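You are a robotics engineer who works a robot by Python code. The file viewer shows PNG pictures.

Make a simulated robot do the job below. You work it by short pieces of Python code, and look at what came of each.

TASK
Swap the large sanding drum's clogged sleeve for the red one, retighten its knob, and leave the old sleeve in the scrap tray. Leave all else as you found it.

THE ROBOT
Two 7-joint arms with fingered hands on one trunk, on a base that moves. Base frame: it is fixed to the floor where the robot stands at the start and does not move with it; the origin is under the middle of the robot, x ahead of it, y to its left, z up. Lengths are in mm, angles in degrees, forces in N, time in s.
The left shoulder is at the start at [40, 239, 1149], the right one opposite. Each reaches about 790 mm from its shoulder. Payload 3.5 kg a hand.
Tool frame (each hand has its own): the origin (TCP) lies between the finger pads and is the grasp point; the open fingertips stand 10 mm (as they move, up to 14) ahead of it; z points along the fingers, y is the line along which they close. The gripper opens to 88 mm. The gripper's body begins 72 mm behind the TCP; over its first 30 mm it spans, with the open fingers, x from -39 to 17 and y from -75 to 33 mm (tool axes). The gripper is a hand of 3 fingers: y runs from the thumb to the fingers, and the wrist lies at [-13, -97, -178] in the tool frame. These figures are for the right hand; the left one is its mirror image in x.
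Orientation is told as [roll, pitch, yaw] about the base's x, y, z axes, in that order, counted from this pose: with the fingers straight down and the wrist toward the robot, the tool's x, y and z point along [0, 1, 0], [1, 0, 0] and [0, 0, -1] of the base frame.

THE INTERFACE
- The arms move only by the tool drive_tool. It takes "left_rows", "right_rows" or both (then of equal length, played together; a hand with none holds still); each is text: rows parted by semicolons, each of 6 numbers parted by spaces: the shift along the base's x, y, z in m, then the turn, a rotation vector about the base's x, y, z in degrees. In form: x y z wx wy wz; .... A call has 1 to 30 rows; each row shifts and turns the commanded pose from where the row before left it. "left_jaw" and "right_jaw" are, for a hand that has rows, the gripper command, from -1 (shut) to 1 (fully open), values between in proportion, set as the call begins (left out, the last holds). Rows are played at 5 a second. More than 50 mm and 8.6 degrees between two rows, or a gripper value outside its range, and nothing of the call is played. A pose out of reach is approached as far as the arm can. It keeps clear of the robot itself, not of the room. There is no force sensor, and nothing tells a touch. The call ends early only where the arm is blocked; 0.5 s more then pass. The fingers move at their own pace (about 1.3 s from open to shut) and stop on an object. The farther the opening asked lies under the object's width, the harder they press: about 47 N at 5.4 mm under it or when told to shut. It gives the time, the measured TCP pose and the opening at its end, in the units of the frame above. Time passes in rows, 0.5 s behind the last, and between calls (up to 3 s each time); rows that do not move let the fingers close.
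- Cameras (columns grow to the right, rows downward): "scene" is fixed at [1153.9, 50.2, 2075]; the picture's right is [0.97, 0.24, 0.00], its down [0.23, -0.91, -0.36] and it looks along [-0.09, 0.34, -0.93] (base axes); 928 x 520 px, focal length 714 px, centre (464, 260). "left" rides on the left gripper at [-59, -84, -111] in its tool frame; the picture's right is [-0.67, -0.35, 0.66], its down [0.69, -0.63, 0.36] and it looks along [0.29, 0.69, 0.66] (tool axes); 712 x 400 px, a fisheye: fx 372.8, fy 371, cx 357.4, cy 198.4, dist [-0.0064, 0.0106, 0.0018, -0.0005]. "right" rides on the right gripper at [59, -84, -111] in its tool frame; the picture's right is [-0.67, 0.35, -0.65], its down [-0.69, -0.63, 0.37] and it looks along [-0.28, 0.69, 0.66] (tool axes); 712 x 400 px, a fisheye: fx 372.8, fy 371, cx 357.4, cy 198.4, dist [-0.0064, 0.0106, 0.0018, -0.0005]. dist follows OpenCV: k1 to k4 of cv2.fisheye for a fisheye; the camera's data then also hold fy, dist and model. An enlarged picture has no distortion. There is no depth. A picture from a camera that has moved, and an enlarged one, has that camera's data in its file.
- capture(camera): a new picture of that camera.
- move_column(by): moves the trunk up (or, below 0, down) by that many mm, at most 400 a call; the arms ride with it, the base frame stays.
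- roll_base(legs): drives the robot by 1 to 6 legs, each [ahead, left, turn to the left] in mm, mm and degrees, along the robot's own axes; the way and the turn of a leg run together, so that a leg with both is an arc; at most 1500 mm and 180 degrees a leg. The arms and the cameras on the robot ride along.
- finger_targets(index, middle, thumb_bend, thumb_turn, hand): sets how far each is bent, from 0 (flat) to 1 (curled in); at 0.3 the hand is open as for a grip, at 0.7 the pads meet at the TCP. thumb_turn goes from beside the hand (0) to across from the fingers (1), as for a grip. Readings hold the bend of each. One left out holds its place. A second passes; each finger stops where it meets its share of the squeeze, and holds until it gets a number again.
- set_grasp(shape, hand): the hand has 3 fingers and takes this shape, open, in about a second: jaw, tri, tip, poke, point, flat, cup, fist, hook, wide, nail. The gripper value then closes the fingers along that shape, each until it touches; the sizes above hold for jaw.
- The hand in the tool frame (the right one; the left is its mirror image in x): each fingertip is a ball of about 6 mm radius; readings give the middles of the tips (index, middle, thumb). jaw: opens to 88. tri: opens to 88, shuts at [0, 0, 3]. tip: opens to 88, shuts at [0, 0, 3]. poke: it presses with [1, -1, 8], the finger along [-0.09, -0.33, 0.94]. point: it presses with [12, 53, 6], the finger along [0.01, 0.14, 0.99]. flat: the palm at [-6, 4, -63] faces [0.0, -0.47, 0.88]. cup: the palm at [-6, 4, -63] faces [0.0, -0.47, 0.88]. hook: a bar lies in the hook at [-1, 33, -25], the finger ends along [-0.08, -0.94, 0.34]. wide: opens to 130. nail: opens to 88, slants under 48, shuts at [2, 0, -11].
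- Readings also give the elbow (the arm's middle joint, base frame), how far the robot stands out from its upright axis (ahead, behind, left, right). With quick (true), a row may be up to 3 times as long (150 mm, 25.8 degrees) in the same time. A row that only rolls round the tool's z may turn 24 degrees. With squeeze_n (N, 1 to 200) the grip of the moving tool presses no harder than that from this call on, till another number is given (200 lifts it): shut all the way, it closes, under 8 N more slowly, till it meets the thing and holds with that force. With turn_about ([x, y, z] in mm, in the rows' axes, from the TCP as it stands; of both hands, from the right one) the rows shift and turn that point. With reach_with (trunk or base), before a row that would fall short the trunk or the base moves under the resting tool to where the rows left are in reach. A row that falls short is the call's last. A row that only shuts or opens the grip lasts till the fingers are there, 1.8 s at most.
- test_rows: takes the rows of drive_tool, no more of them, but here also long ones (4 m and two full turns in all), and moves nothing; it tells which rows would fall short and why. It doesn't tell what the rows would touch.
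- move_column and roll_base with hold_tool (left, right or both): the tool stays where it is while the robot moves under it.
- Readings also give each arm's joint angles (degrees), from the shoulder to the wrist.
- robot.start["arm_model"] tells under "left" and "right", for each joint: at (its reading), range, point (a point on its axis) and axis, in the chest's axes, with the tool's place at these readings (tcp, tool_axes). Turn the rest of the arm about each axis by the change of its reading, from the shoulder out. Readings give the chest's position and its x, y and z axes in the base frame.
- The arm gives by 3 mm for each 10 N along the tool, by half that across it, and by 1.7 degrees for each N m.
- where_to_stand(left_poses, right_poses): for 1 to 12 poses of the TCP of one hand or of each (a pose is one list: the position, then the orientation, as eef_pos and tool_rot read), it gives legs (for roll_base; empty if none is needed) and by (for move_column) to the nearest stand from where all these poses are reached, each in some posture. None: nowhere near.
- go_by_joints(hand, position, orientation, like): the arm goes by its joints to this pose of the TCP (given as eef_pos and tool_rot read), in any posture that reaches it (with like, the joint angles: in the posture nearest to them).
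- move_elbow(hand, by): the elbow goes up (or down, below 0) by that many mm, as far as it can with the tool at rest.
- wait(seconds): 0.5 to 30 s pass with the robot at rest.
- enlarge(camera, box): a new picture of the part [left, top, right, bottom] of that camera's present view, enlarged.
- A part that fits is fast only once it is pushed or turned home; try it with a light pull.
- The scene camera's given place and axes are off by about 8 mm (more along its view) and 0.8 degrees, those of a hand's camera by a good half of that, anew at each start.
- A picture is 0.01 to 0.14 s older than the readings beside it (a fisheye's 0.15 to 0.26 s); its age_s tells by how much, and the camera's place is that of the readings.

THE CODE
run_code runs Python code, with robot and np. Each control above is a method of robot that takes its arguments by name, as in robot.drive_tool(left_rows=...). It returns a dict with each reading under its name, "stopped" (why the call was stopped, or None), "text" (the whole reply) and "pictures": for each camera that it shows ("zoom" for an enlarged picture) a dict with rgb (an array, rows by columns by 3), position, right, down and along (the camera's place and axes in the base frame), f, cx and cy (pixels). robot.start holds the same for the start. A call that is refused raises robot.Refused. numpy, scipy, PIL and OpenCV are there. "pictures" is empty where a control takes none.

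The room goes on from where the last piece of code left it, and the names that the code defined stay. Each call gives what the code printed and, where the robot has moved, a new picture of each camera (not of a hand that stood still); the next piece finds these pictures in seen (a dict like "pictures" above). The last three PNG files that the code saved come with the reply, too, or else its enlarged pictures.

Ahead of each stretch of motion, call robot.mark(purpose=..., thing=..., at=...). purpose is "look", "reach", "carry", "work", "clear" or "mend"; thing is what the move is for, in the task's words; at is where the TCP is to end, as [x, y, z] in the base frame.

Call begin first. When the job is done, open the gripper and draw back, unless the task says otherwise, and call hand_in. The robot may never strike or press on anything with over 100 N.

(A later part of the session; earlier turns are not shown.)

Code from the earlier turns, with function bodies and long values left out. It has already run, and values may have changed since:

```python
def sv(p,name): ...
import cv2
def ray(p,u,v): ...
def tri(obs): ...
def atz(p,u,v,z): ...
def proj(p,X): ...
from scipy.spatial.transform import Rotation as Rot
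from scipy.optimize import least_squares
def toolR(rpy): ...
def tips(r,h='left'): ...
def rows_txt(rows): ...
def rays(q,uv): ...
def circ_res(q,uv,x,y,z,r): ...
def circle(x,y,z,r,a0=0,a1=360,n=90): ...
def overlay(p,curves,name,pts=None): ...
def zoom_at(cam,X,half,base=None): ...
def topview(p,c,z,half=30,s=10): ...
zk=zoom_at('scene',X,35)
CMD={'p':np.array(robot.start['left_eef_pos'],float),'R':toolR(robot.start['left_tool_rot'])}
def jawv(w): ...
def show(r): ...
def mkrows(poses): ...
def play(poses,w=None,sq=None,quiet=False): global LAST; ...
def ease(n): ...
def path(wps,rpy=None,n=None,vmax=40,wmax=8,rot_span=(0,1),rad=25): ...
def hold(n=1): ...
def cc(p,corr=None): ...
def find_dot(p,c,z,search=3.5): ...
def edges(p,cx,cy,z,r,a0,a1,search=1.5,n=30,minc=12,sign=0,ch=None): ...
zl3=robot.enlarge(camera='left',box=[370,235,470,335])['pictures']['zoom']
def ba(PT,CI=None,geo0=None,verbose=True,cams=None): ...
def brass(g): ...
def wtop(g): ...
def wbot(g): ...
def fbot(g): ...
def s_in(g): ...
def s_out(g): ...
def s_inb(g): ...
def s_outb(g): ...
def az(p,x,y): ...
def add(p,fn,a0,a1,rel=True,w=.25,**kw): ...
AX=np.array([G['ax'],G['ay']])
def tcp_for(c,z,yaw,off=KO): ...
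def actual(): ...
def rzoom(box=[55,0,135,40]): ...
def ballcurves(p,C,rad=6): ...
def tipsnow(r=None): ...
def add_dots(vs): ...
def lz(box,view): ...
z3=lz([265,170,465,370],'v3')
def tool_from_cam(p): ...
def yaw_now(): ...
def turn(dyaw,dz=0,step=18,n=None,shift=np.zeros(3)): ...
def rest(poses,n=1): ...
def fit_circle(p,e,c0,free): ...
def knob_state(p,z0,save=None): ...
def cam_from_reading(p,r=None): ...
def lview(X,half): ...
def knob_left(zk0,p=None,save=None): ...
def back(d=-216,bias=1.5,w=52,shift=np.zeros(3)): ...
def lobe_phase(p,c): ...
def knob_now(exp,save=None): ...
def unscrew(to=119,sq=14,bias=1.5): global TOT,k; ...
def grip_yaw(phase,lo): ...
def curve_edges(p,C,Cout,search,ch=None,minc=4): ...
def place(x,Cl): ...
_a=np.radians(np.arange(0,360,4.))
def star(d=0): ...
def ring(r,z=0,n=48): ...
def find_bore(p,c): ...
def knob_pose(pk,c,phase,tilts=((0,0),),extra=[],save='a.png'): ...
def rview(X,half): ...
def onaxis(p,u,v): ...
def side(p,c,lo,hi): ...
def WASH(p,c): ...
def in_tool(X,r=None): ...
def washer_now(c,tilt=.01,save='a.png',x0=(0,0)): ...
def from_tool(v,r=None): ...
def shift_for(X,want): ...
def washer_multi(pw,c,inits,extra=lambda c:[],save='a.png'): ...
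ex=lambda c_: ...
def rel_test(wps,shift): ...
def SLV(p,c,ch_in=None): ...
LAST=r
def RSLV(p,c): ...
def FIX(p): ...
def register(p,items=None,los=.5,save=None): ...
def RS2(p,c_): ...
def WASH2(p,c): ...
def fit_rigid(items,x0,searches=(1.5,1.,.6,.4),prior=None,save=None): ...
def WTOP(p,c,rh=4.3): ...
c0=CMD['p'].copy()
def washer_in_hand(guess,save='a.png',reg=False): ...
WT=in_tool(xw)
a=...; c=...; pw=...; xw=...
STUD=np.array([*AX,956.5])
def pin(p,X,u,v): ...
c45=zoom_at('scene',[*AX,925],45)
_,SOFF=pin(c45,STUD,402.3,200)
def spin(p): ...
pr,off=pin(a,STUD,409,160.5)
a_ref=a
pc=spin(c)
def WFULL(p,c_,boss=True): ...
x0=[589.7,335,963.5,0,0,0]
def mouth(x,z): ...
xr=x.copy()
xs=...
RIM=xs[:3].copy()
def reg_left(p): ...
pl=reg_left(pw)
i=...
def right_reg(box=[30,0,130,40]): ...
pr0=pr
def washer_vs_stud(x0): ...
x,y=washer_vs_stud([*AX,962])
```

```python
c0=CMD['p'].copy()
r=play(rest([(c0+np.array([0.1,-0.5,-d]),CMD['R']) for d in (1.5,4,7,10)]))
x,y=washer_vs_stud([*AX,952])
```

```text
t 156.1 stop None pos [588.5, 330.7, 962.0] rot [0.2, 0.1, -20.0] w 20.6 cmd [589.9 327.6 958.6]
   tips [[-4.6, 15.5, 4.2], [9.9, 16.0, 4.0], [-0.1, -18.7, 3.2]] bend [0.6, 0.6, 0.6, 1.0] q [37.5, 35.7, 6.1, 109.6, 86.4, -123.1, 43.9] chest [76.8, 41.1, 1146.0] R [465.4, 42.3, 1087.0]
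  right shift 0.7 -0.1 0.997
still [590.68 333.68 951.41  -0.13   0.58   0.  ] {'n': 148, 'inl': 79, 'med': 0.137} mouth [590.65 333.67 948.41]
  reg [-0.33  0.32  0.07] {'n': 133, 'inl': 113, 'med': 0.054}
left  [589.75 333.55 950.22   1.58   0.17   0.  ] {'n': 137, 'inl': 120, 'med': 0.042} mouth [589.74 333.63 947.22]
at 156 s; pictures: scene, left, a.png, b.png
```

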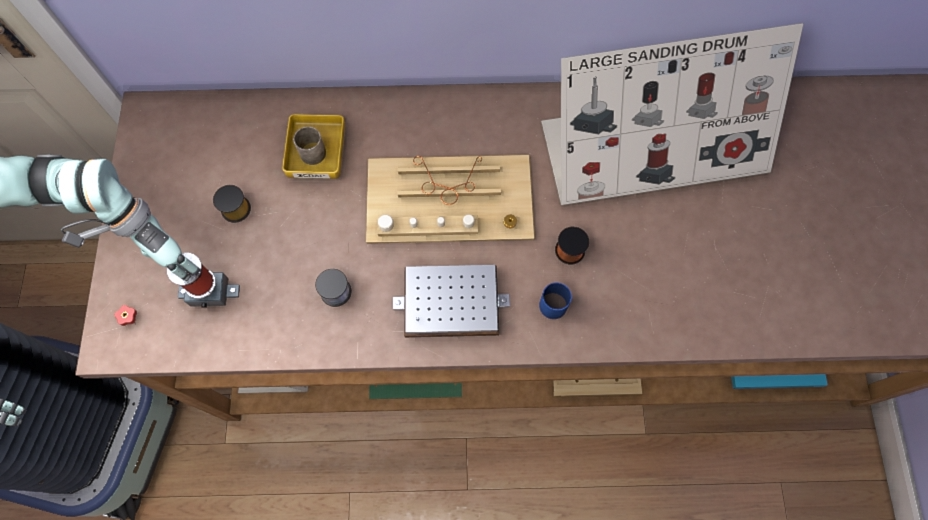

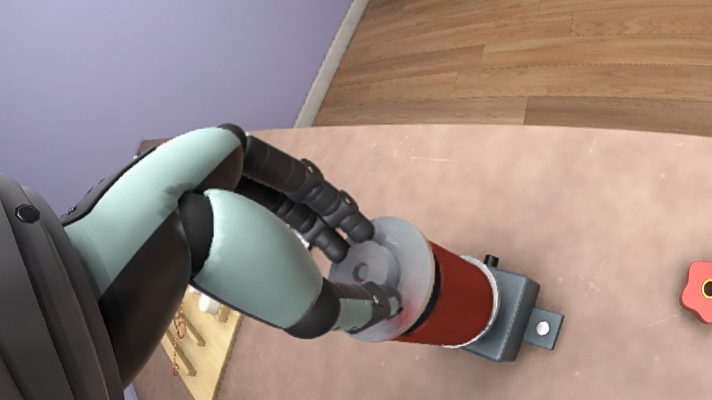

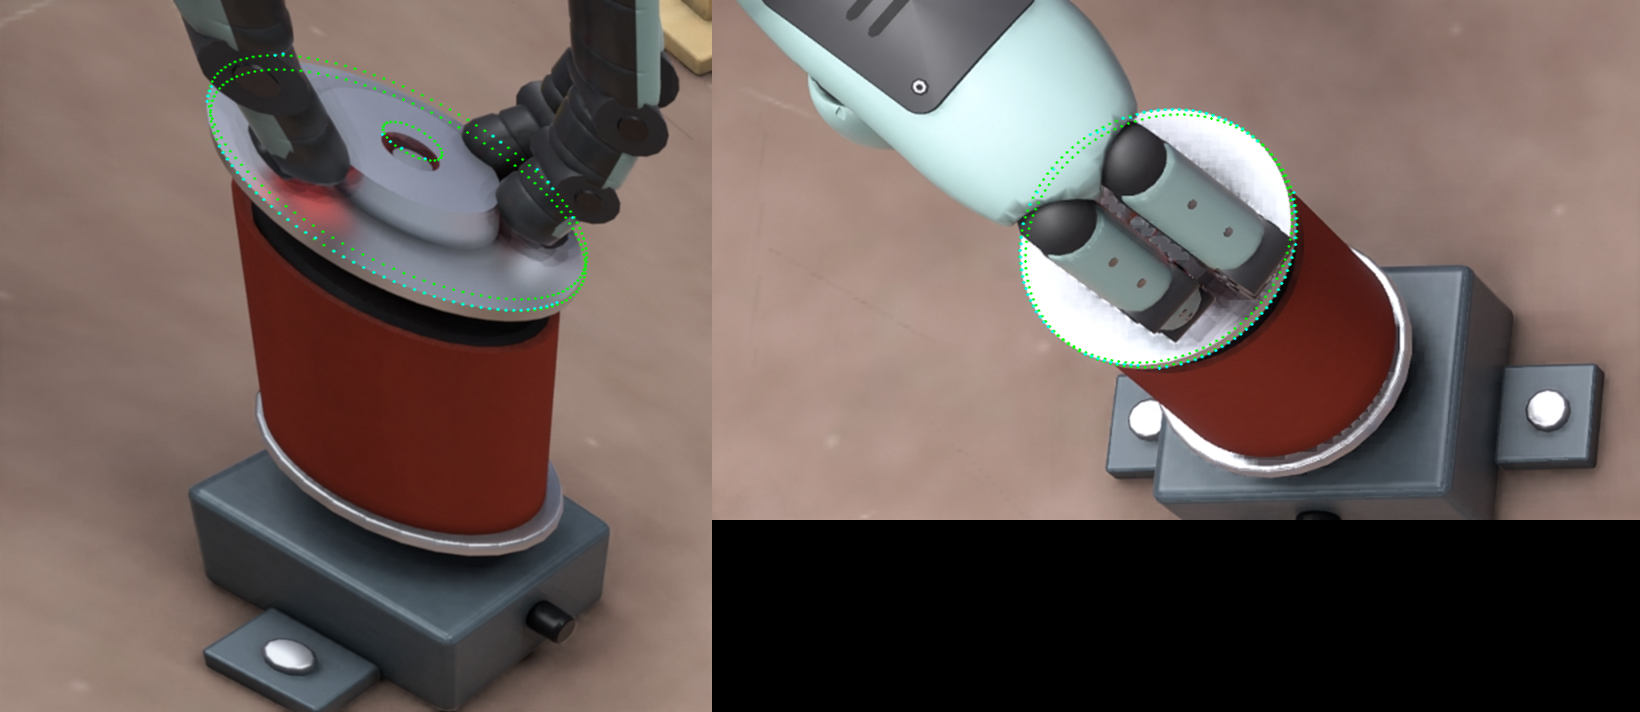

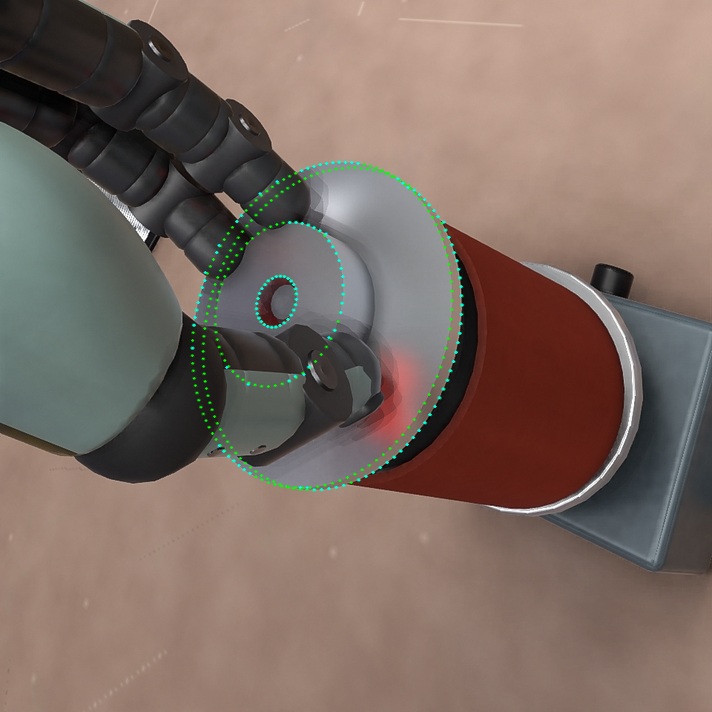

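```python
ck=zoom_at('scene',[463,251,838],35)
def KN(p): return [(p,ring(5.45),ring(6),[.3,-1,0],None),(p,star(),star(.5),None,None)]
cb=find_bore(ck,np.array([463.5,251,838.3]))
ph=lobe_phase(ck,cb); xk,i=fit_rigid(KN(ck),[*cb,0,0,ph],(2,1.5,1,.6,.4),prior=[10,10,.01,.01,.01,20],save='c.png'); print(xk.round(1),i)
KP=xk[:2].copy(); ky=grip_yaw(xk[5],-30); print('grip yaw',ky)
r=play(path([CMD['p']+[0,0,-12.8]],n=3))
robot.mark(purpose='clear',thing="the washer",at=[589,331,985])
r=play(hold(1),w=50,quiet=True)
c0=CMD['p'].copy()
tg=tcp_for(KP,821.3+14.5+3,ky,np.array([1.0,-.6,0])); OFF=np.array([0.5,-0.5,-4])
poses=path([c0+[0,0,42],[490,268,960],[tg[0]+.5,tg[1]-.5,890],tg+OFF],[0,0,ky],n=13,rad=28,rot_span=(.2,.85))
robot.mark(purpose='reach',thing="the knob",at=[float(tg[0].round(1)),float(tg[1].round(1)),835.8])
r=play(rest(poses))
pk=lview([*KP,836],34)
xk,i=knob_pose(pk,[*KP,838.4],xk[5]); print(xk.round(1),i,in_tool(xk).round(1))
c=zoom_at('scene',[*AX,935],45); sv(c,'b.png')
```

```text
[463.5 252.5 838.3  -0.   -0.   47.4] {'n': 134, 'inl': 88, 'med': 0.084}
grip yaw -27.598135610649976
t 157.2 stop None pos [590.1, 329.7, 951.4] rot [0.2, 0.1, -20.0] w 21.4 cmd [589.9 327.6 945.8]
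   tips [[-4.4, 17.6, 3.4], [9.7, 16.5, 3.0], [-0.1, -18.7, 3.2]] bend [0.6, 0.6, 0.6, 1.0] q [36.4, 34.6, 5.9, 109.2, 84.2, -121.4, 42.0] chest [76.4, 39.9, 1148.3] R [464.9, 42.2, 1087.1]
t 161.0 stop None pos [464.3, 251.3, 838.1] rot [0.2, 0.0, -27.8] w 49.6 cmd [464.1 250.8 834.8]
   tips [[-4.8, 31.3, 2.9], [10.7, 30.0, 2.8], [0.2, -32.0, 2.1]] bend [0.47, 0.48, 0.48, 1.0] q [9.2, 22.3, -2.6, 131.5, 66.6, -110.3, 32.0] chest [76.6, 38.6, 1147.8] R [465.2, 42.0, 1087.0]
[462.5 250.6 837.4  -0.2   0.7  46. ] {'n': 124, 'inl': 91, 'med': 0.053} [-1.5 -1.3  0.7]
at 161 s; pictures: scene, left, c.png, a.png, b.png
```

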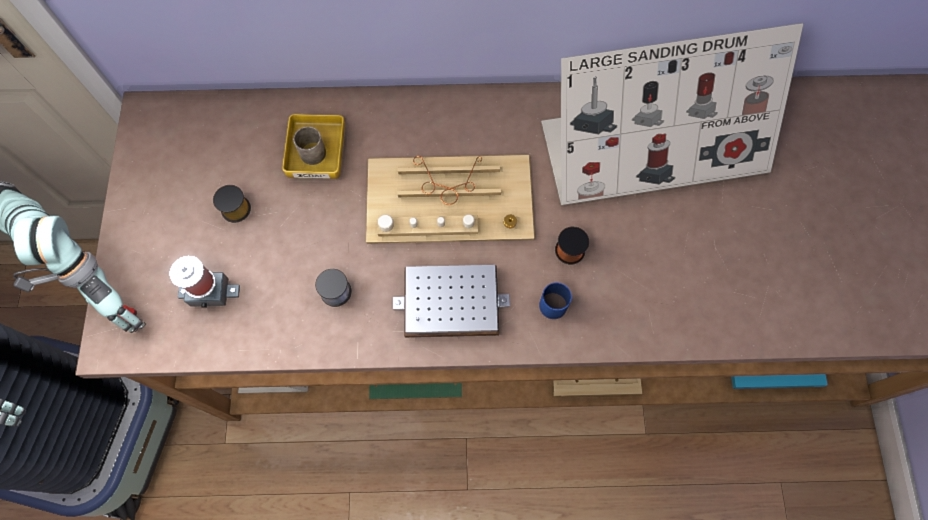

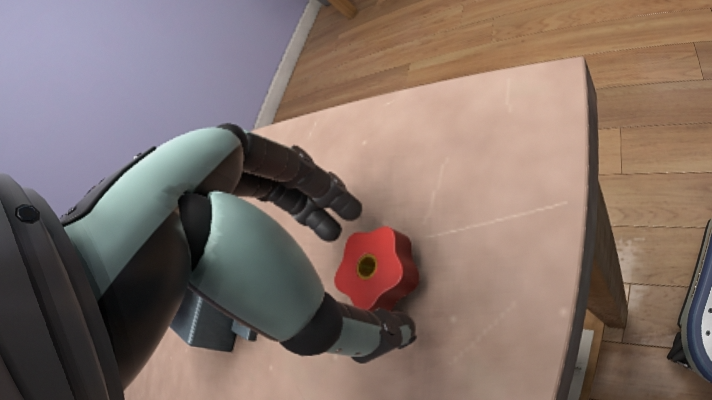

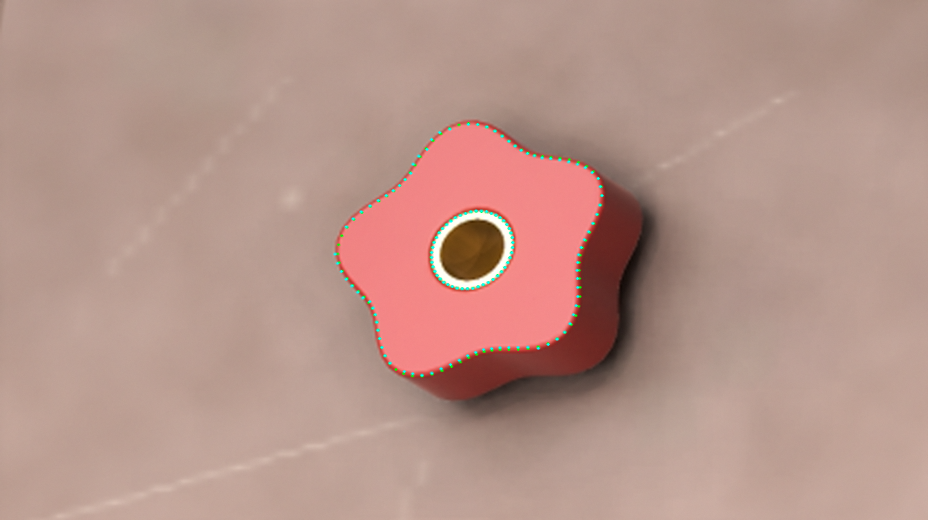

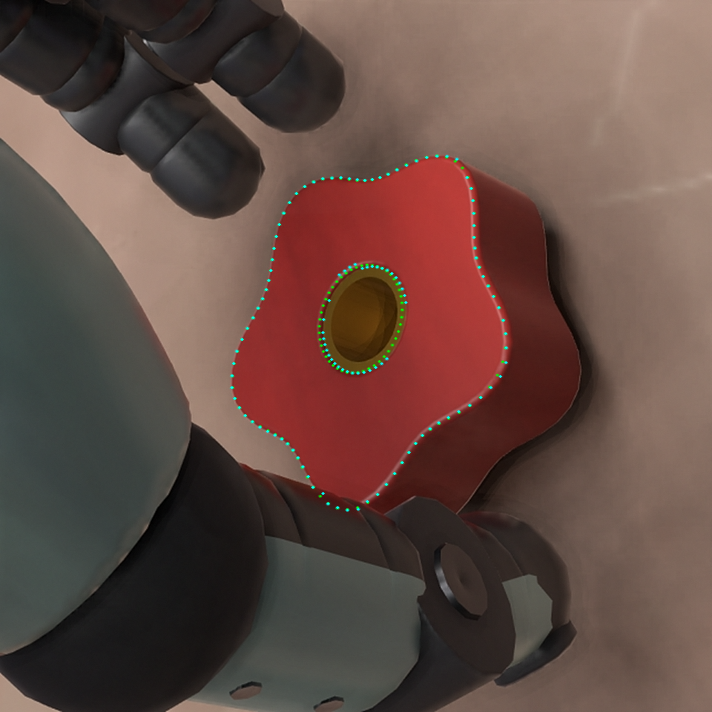

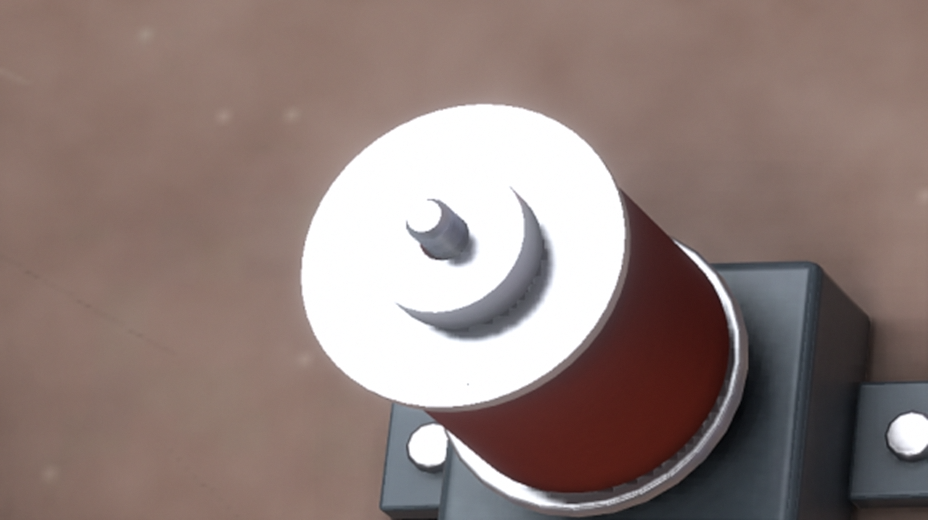

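```python
pc=spin(c); cw=np.array([*AX,937.9,28.25])
e=edges(pc,*cw,az(pc,*AX)+90,az(pc,*AX)+270,search=1.2,ch=[-.6,-.6,-.6],n=60); e2=edges(pc,*cw,az(pc,*AX)-90,az(pc,*AX)+90,search=.6,ch=[-.6,-.6,-.6],n=60)
cw2,rms=fit_circle(pc,np.vstack([e,e2]),[*AX,937.5,28.3],[0,1,3]); print('washer at z=937.5:',cw2.round(2),rms)
d=shift_for(xk,[1.2,-0.6,-2.8]); print(d)
r=play(path([CMD['p']+d],n=2),w=38,quiet=True)
r=play(hold(2),w=25.5,sq=16)
robot.mark(purpose='carry',thing="the knob, onto the stud",at=[589.7,333,970])
c0=CMD['p'].copy()
r=play([(c0+np.array([0,0,d]),CMD['R']) for d in (4,12,24)])
pk=lview(from_tool([1,0,0]),34)
xk,i=knob_pose(pk,from_tool([1.2,-.6,-2.8]),46); print(xk.round(1),i,in_tool(xk).round(1))
a=rview(from_tool([1,0,0]),45); sv(a,'b.png')
```

```text
washer at z=937.5: [589.77 332.97 937.5   28.31] 0.030220487754403353
[-1.8480483  -2.02456504 -3.501935  ]
t 163.0 stop None pos [462.0, 251.4, 834.8] rot [0.2, -0.1, -27.8] w 29.3 cmd [462.3 248.8 831.3]
   tips [[-4.6, 20.1, 3.3], [8.2, 20.9, 3.1], [0.2, -20.6, 1.8]] bend [0.57, 0.56, 0.57, 1.0] q [8.7, 22.0, -2.8, 131.2, 65.7, -109.3, 31.2] chest [76.7, 38.6, 1147.8] R [465.3, 42.0, 1087.0]
t 164.0 stop None pos [462.0, 250.0, 858.5] rot [0.2, -0.1, -27.8] w 28.7 cmd [462.3 248.8 855.3]
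   tips [[-4.6, 20.1, 3.3], [8.2, 20.9, 3.1], [0.2, -20.6, 1.8]] bend [0.57, 0.56, 0.57, 1.0] q [11.6, 23.4, -1.8, 133.8, 71.1, -115.9, 37.5] chest [76.9, 38.7, 1147.5] R [465.3, 42.2, 1086.9]
[468.4 251.2 858.1  -3.7  -2.3  41.5] {'n': 105, 'inl': 69, 'med': 0.1} [4.  5.1 0.4]
at 164 s; pictures: scene, left, a.png, b.png
```

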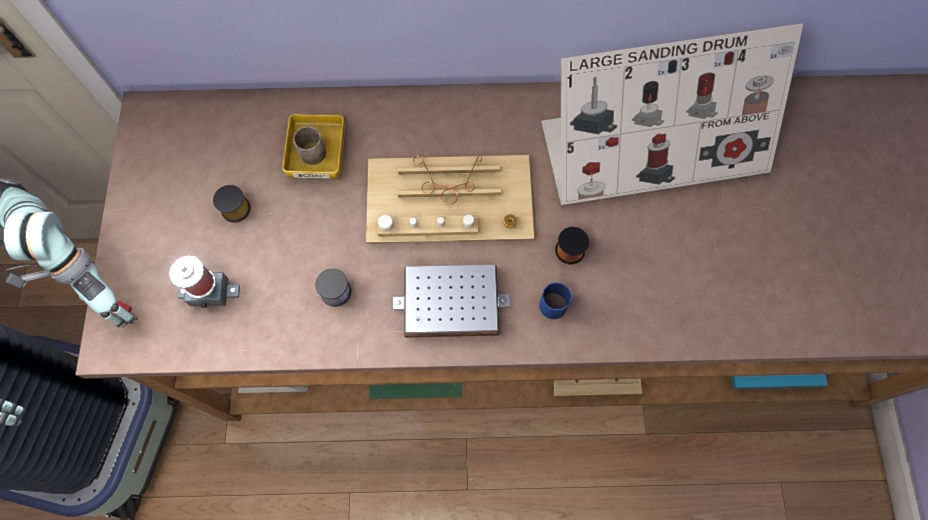

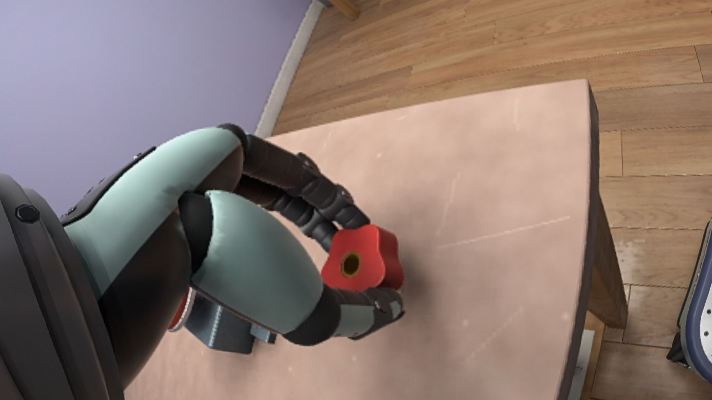

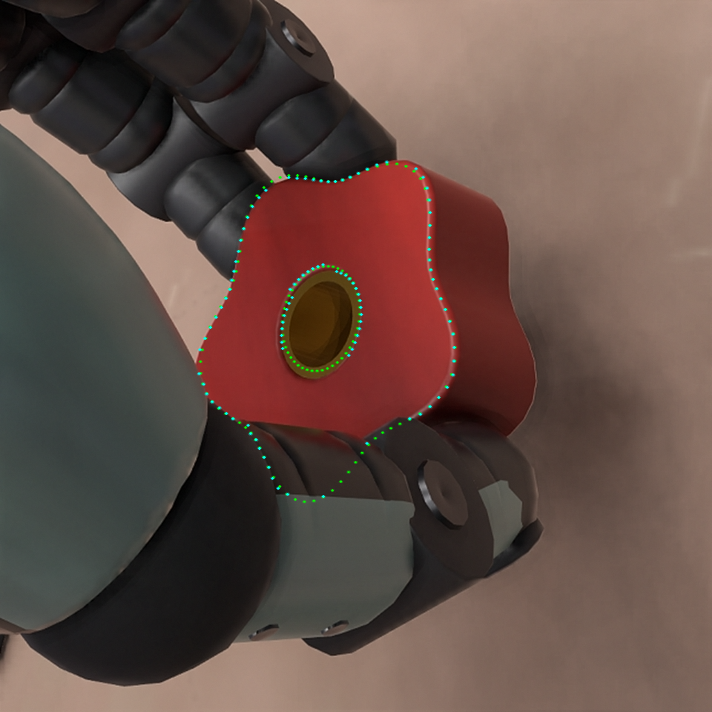

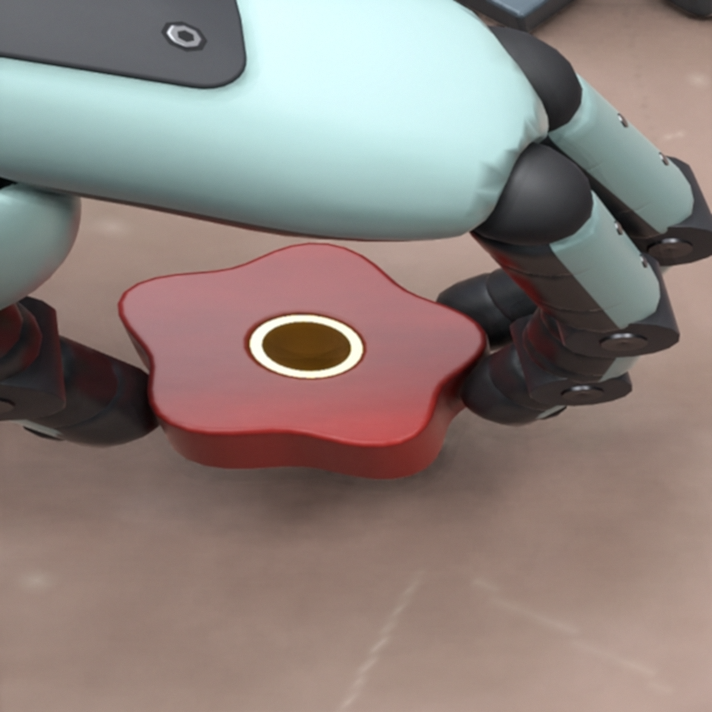

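```python
KM=dict(r0=16.5,r1=1.85,zt=-.2,zb=-11.8,rb=5.45,ri=4.2)
def star2(z,d=0):
    r=KM['r0']+KM['r1']*np.cos(5*_a)+d; return np.stack([r*np.cos(_a),r*np.sin(_a),0*_a+z],1)
def facing(p,x,want,thr=.15):
    q=cc(p)
    def m(Pw,E):
        R=Rot.from_rotvec(np.radians([x[3],x[4],0]))*Rot.from_euler('z',x[5],degrees=True)
        L=R.inv().apply(Pw-x[:3]); th=np.arctan2(L[:,1],L[:,0]); r=KM['r0']+KM['r1']*np.cos(5*th)
        na=th+np.arctan2(5*KM['r1']*np.sin(5*th),r); v=R.inv().apply(q['position']-x[:3])[:2]; v/=np.linalg.norm(v)
        s=np.cos(na)*v[0]+np.sin(na)*v[1]; rad=np.cos(th)*v[0]+np.sin(th)*v[1]
        return (s*want>thr)&((rad>.2) if want>0 else True)
    return m
def KN2(p,x):
    x=np.array(x,float)
    return [(p,ring(KM['rb']),ring(6),[.3,-1,0],None),(p,ring(KM['ri'],0,36),ring(5,0,36),[.7,.7,0],None),
            (p,star2(KM['zt']),star2(KM['zt'],.5),None,facing(p,x,-1)),(p,star2(KM['zb']),star2(KM['zb'],.5),None,facing(p,x,1))]
# calibrate the model on level views of the knob
def collect(p,x):
    out=[]
    for _,Cl,Co,ch,mk in KN2(p,x):
        I,E,N=curve_edges(p,place(x,Cl),place(x,Co),.7,ch,minc=2.5)
        if mk is not None: m=mk(place(x,Cl)[I],E); I,E,N=I[m],E[m],N[m]
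        out.append((I,E,N))
    return out
VS=[(zl3,[*AX,964.2,0,0,20]),(z3,[*AX,964.2,0,0,20]),(ck,[463.5,252.5,838.3,0,0,47]),(zk,[*AX,963.5,0,0,20])]
xs_=[fit_rigid(KN2(p,x),x,(1.5,1,.6),prior=[1,1,.3,.001,.001,10])[0] for p,x in VS]
keys=['r0','r1','zt','zb','ri']
for it in range(2):
    ob=[collect(p,x) for (p,_),x in zip(VS,xs_)]
    def f(y):
        KM.update(zip(keys,y[:5])); res=[]
        for j,((p,x0),o) in enumerate(zip(VS,ob)):
            x=np.array([*y[5+4*j:8+4*j],0,0,y[8+4*j]]); q=cc(p); sc=np.linalg.norm(x[:3]-q['position'])/q['f']
            for Cl,(I,E,N) in zip([ring(KM['rb']),ring(KM['ri'],0,36),star2(KM['zt']),star2(KM['zb'])],o):
                if len(I): res+=list(((proj(q,place(x,Cl[I]))-E)*N).sum(1)*sc)
            res.append((x[2]-x0[2])*.3)
        return np.array(res)
    s=least_squares(f,np.r_[[KM[k_] for k_ in keys],np.concatenate([x[[0,1,2,5]] for x in xs_])],loss='cauchy',f_scale=.1); rr=f(s.x)
    xs_=[np.array([*s.x[5+4*j:8+4*j],0,0,s.x[8+4*j]]) for j in range(len(VS))]
print({k_:round(float(v),2) for k_,v in KM.items()},np.median(np.abs(rr)))
for (p,_),x in list(zip(VS,xs_))[:2]: print('check',[np.round(v,2) if j==0 else v for j,v in enumerate(fit_rigid(KN2(p,x),x,(1,.6,.4)))])
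def knob_fit(ps_,c0,phase,tilts=((0,0),(4,0),(-4,0),(0,4),(0,-4)),save='a.png',prior=None):
    c0=find_bore(ps_[0],np.array(c0,float)); best=None
    for t in tilts:
        x=np.array([*c0,*t,phase]); x,i=fit_rigid(sum((KN2(p,x) for p in ps_),[]),x,(1.2,1,.7,.5,.4),prior=prior or [2,2,2,20,20,20])
        if best is None or i['inl']>best[1]['inl']: best=(x,i)
    return fit_rigid(sum((KN2(p,best[0]) for p in ps_),[]),best[0],(.6,.4),save=save)
xk,i=knob_fit([pk],from_tool([1.2,-.6,-2.8]),43); print(xk.round(1),i,in_tool(xk).round(1))
```

```text
{'r0': 16.79, 'r1': 1.82, 'zt': 0.02, 'zb': -12.09, 'rb': 5.45, 'ri': 4.32} 0.0318009453681987
check [array([589.79, 333.35, 964.2 ,  -0.17,  -0.1 ,  20.91]), {'n': 161, 'inl': 157, 'med': 0.021}]
check [array([589.39, 333.64, 963.82,  -0.36,  -0.16,  20.72]), {'n': 153, 'inl': 145, 'med': 0.029}]
[464.1 251.1 862.   -1.4   0.4  43.1] {'n': 144, 'inl': 139, 'med': 0.025} [ 2.   1.4 -3.5]
at 164 s; pictures: a.png
```

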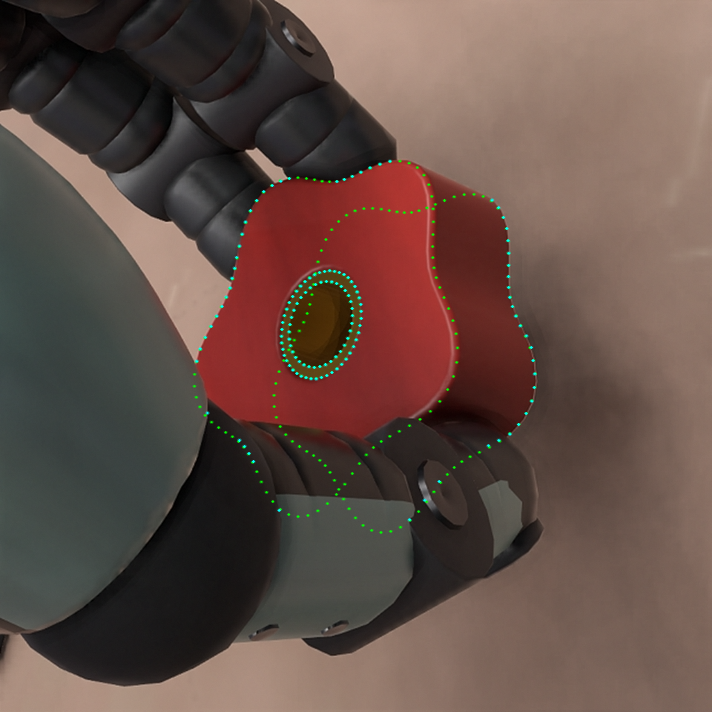

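```python
KT=in_tool(xk); kph=xk[5]-LAST['left_tool_rot'][2]
tg=tcp_for(AX,956.5+5+17.1+KT[2],70,np.array([KT[0],KT[1],0])); OFF=np.array([0.3,-1.0,-3.3])
poses=rest(path([[468,253,930],[520,285,995],[tg[0]+.3,tg[1]-1,992],tg+OFF],[0,0,70],n=17,rot_span=(0,.95),rad=30))
print(np.abs(np.array(mkrows(poses))).max(0),robot.test_rows(left_rows=rows_txt(mkrows(poses)))['text'])
r=play(poses); print(tg)
WC=np.array([589.77,332.97,937.5])
def reg_washer(p,save=None):
    it=[(p,ring(28.25,0,120),ring(29,0,120),None,side(p,WC,88,140)),(p,ring(28.25,-3,120),ring(29,-3,120),None,side(p,WC,0,70)),(p,ring(27.55,0,120)+np.array([*AX,874.5])-WC,ring(28.5,0,120)+np.array([*AX,874.5])-WC,[-.6,-.6,-.6],side(p,AX,0,80))]
    best=None
    for d in ((0,0,0),(1.5,0,0),(-1.5,0,0),(0,1.5,0),(0,-1.5,0),(0,0,1.5),(0,0,-1.5)):
        x,i=fit_rigid(it,[*(WC+d),0,0,0],(1.5,1,.6,.4),prior=[3,3,3,.001,.001,.001])
        if best is None or i['inl']>best[1]['inl']: best=(x,i)
    x,i=fit_rigid(it,best[0],(.5,.4),prior=[3,3,3,.001,.001,.001],save=save)
    q=dict(p); q['position']=np.array(p['position'])-(x[:3]-WC); print('  reg',(x[:3]-WC).round(2),i); return q,x[:3]-WC
def knob_vs_stud(guess=None,phase=None,scene=True):
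    pw,off=reg_washer(lview([*AX,925],62),'b.png')
    g=from_tool(KT) if guess is None else np.array(guess)+off
    pk=lview(g+[0,0,-5],32); pk['position']=pk['position']-off
    x,i=knob_fit([pk],g-off,(LAST['left_tool_rot'][2]+kph) if phase is None else phase); print('left ',x.round(2),i,'mouth',mouth(x,-17.1))
    if scene:
        pc=spin(zoom_at('scene',[*AX,960],42))
        y,i=fit_rigid(KN2(pk,x)+KN2(pc,x),x,(1,.6,.4),save='c.png'); print('both ',y.round(2),i,'mouth',mouth(y,-17.1))
    return x
xk=knob_vs_stud()
```

```text
[15.33269247  9.64568014 16.31390733  0.          0.          7.76120351] every row is in reach
left fingertips at the last pose, as now bent (base frame): [[603.0, 349.0, 972.0], [590.0, 354.0, 972.0], [584.0, 312.0, 973.0]]
t 167.9 stop None pos [589.8, 332.0, 975.6] rot [0.5, -0.1, 69.8] w 28.1 cmd [591.4 330.3 971.8]
   tips [[-4.6, 20.1, 3.3], [8.2, 20.9, 3.1], [0.2, -20.6, 1.8]] bend [0.58, 0.57, 0.57, 1.0] q [91.8, 65.1, -80.9, 103.7, 114.3, -130.7, 173.1] chest [77.2, 39.5, 1146.3] R [465.2, 42.3, 1087.2]
[591.13581806 331.30444888 975.09532222]
  reg [ 1.66  0.53 -0.43] {'n': 117, 'inl': 83, 'med': 0.056}
left  [586.25 333.03 979.78  -0.94  -0.31 139.49] {'n': 137, 'inl': 132, 'med': 0.013} mouth [586.35 332.75 962.68]
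both  [586.47 332.78 979.94  -0.74  -0.13 139.54] {'n': 275, 'inl': 226, 'med': 0.066} mouth [586.51 332.56 962.84]
at 168 s; pictures: scene, left, b.png, a.png, c.png
```

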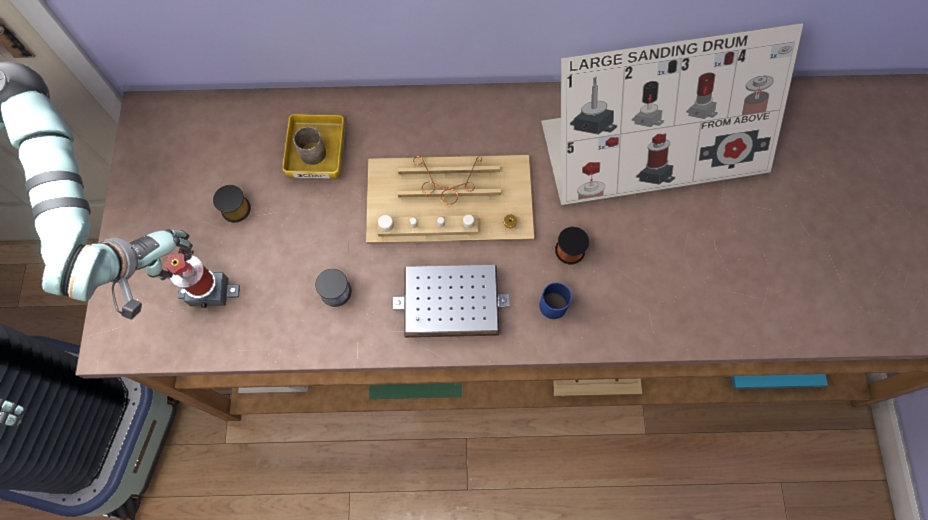

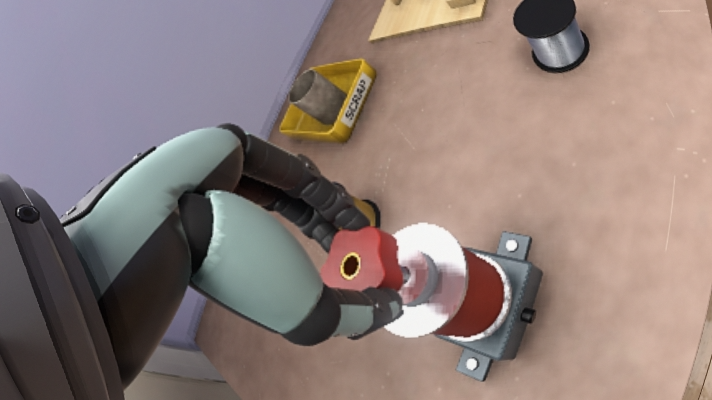

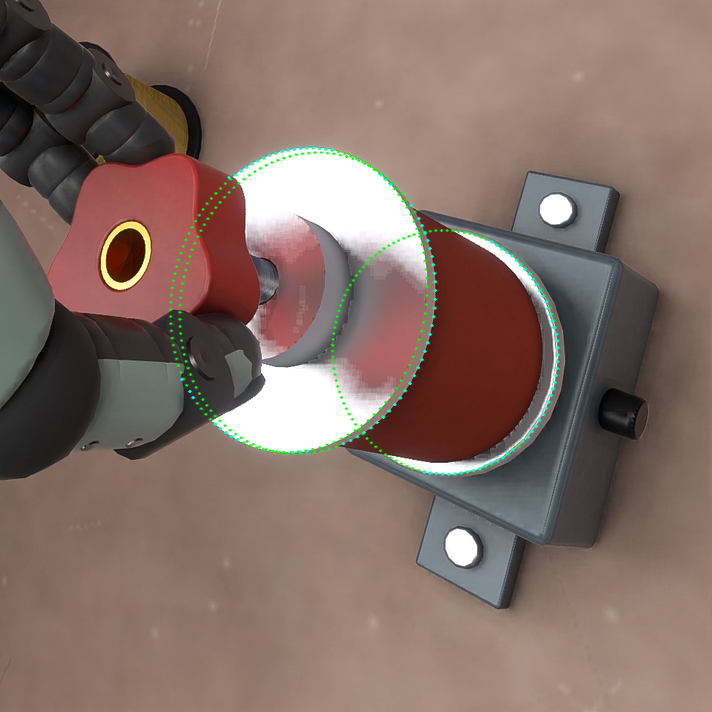

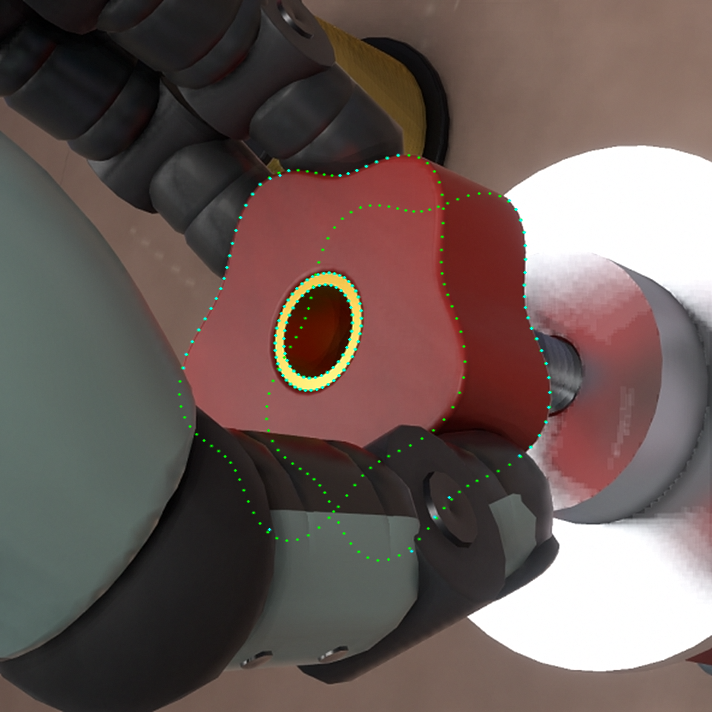

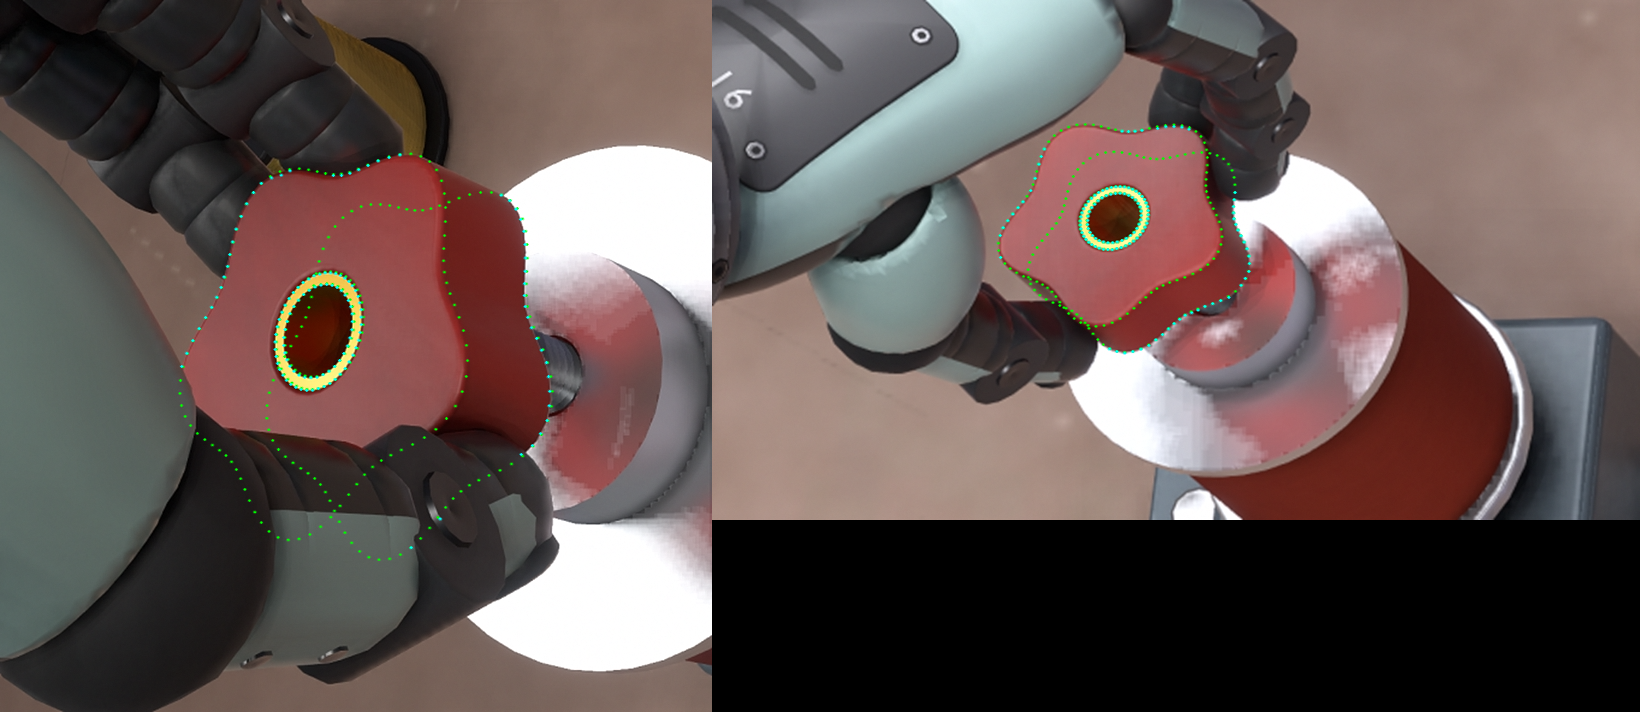

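```python
r=play(rest(path([CMD['p']+[3.3,0.6,-4]],n=2)))
xk=knob_vs_stud()
print(robot.test_rows(left_rows=rows_txt([[0,0,-7,0,0,0]]+[[0,0,0,0,0,-15]]*14))['text'])
```

```text
t 168.9 stop None pos [593.8, 331.5, 970.3] rot [0.6, -0.1, 69.7] w 28.1 cmd [594.7 330.9 967.8]
   tips [[-4.6, 20.1, 3.3], [8.2, 20.9, 3.1], [0.2, -20.6, 1.8]] bend [0.58, 0.57, 0.57, 1.0] q [91.0, 64.5, -80.6, 102.6, 113.1, -130.1, 172.2] chest [77.2, 39.3, 1146.3] R [465.3, 42.1, 1087.1]
  reg [ 1.77  0.65 -0.31] {'n': 111, 'inl': 80, 'med': 0.09}
left  [590.2  332.15 974.59  -0.98  -0.05 139.63] {'n': 141, 'inl': 132, 'med': 0.019} mouth [590.22 331.86 957.49]
both  [589.99 332.68 974.1   -0.91  -0.09 139.54] {'n': 298, 'inl': 247, 'med': 0.063} mouth [590.02 332.41 957.  ]
left hand would fall short: row 15 (row 15: joint 5 at its end (1 is at the shoulder); short by 1.0 mm and 14.0 degrees; another posture of the arm reaches the last pose; with reach_with the robot looks for a place from which the rows are in reach)
left fingertips at the last pose, as now bent (base frame): [[576.0, 323.0, 961.0], [584.0, 312.0, 961.0], [610.0, 346.0, 962.0]]
at 169 s; pictures: scene, left, b.png, a.png, c.png
```

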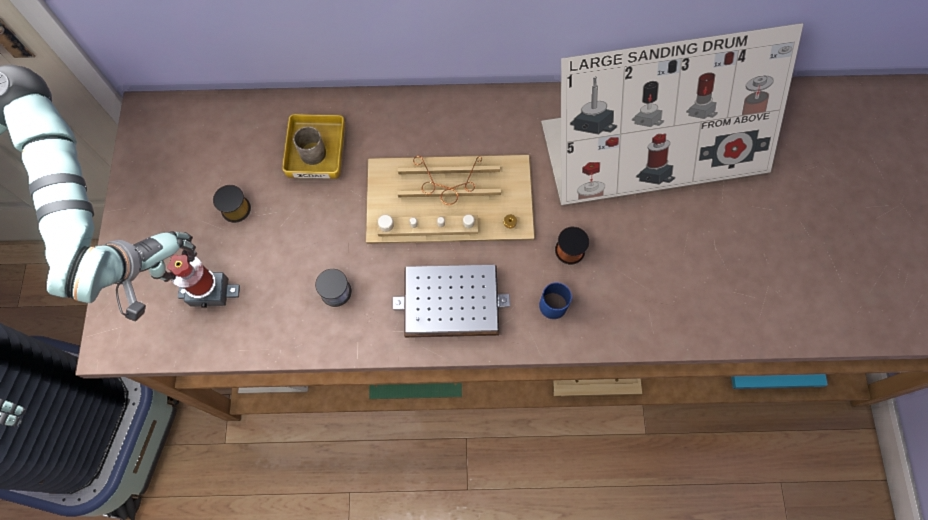

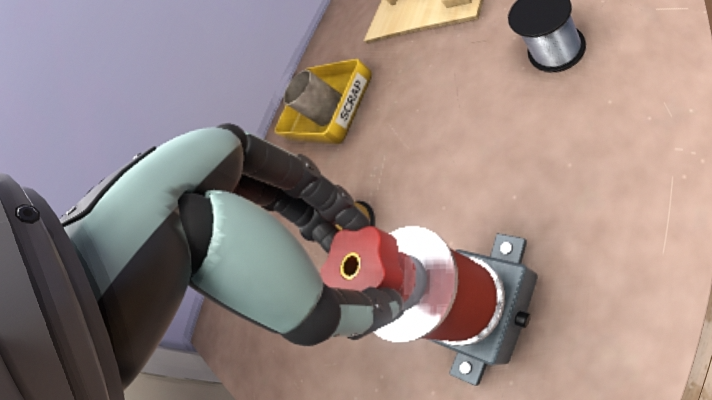

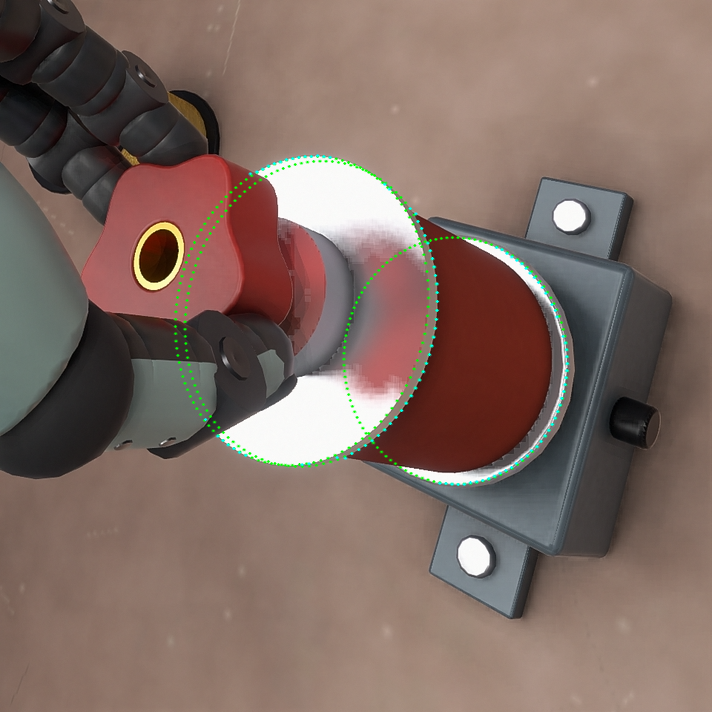

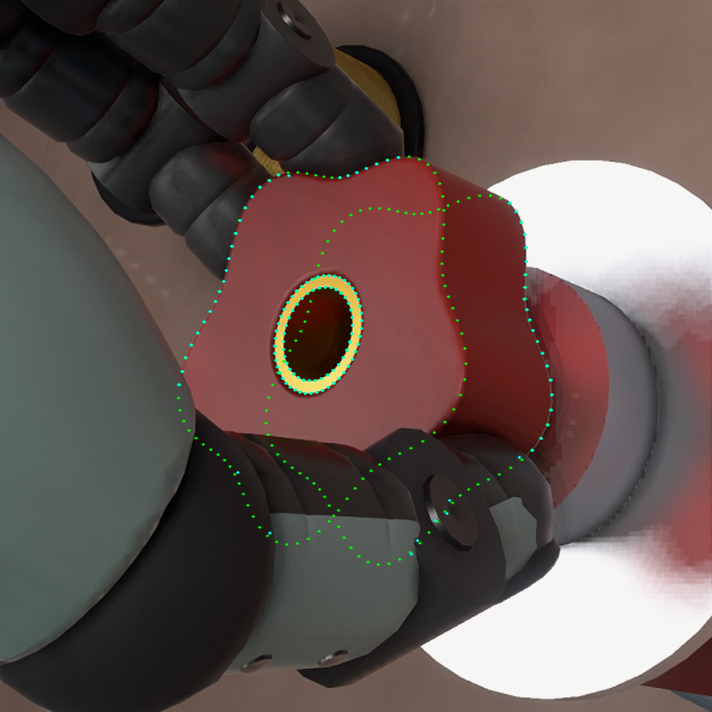

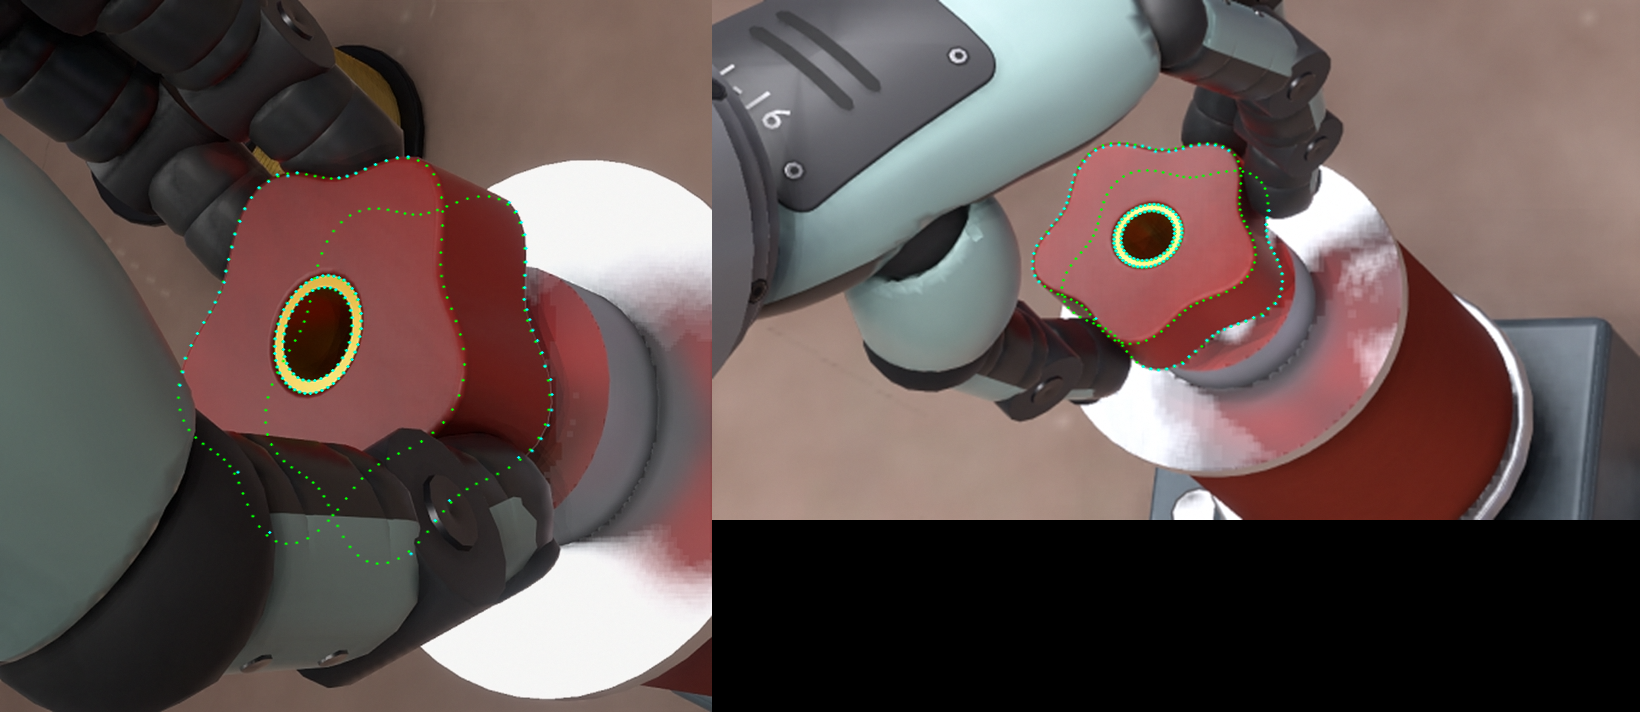

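```python
c0=CMD['p'].copy()
r=play(rest([(c0+np.array([-0.1,0.5,-d]),CMD['R']) for d in (1.5,3.5,6)]))
def knob_scene(z0,phase,save='c.png',tilt=10):
    pc=spin(zoom_at('scene',[*AX,960],42)); x=np.array([*AX,z0,0,0,phase])
    x,i=fit_rigid(KN2(pc,x),x,(1.5,1,.6,.4),prior=[.01,.01,10,tilt,tilt,20],save=save); return x,i
xk=knob_vs_stud()
print(knob_scene(969.5,xk[5]))
```

```text
t 169.7 stop None pos [594.0, 332.3, 965.2] rot [0.6, -0.1, 69.7] w 27.5 cmd [594.6 331.4 961.8]
   tips [[-4.7, 19.1, 2.9], [8.2, 20.9, 3.1], [0.2, -20.6, 1.8]] bend [0.58, 0.57, 0.57, 1.0] q [90.2, 64.3, -80.6, 102.6, 112.1, -129.5, 172.0] chest [76.9, 39.1, 1146.4] R [465.0, 41.9, 1087.2]
  reg [ 1.64  0.83 -2.47] {'n': 113, 'inl': 71, 'med': 0.115}
left  [590.47 332.77 971.66  -0.95   0.02 139.18] {'n': 137, 'inl': 131, 'med': 0.018} mouth [590.47 332.48 954.56]
both  [590.82 333.27 970.97  -0.38   0.25 138.99] {'n': 247, 'inl': 174, 'med': 0.065} mouth [590.74 333.16 953.87]
(array([589.75023243, 333.25672732, 969.17888043,   1.00992569,  -2.25328813, 139.45444973]), {'n': 115, 'inl': 59, 'med': 0.148})
at 170 s; pictures: scene, left, b.png, a.png, c.png
```

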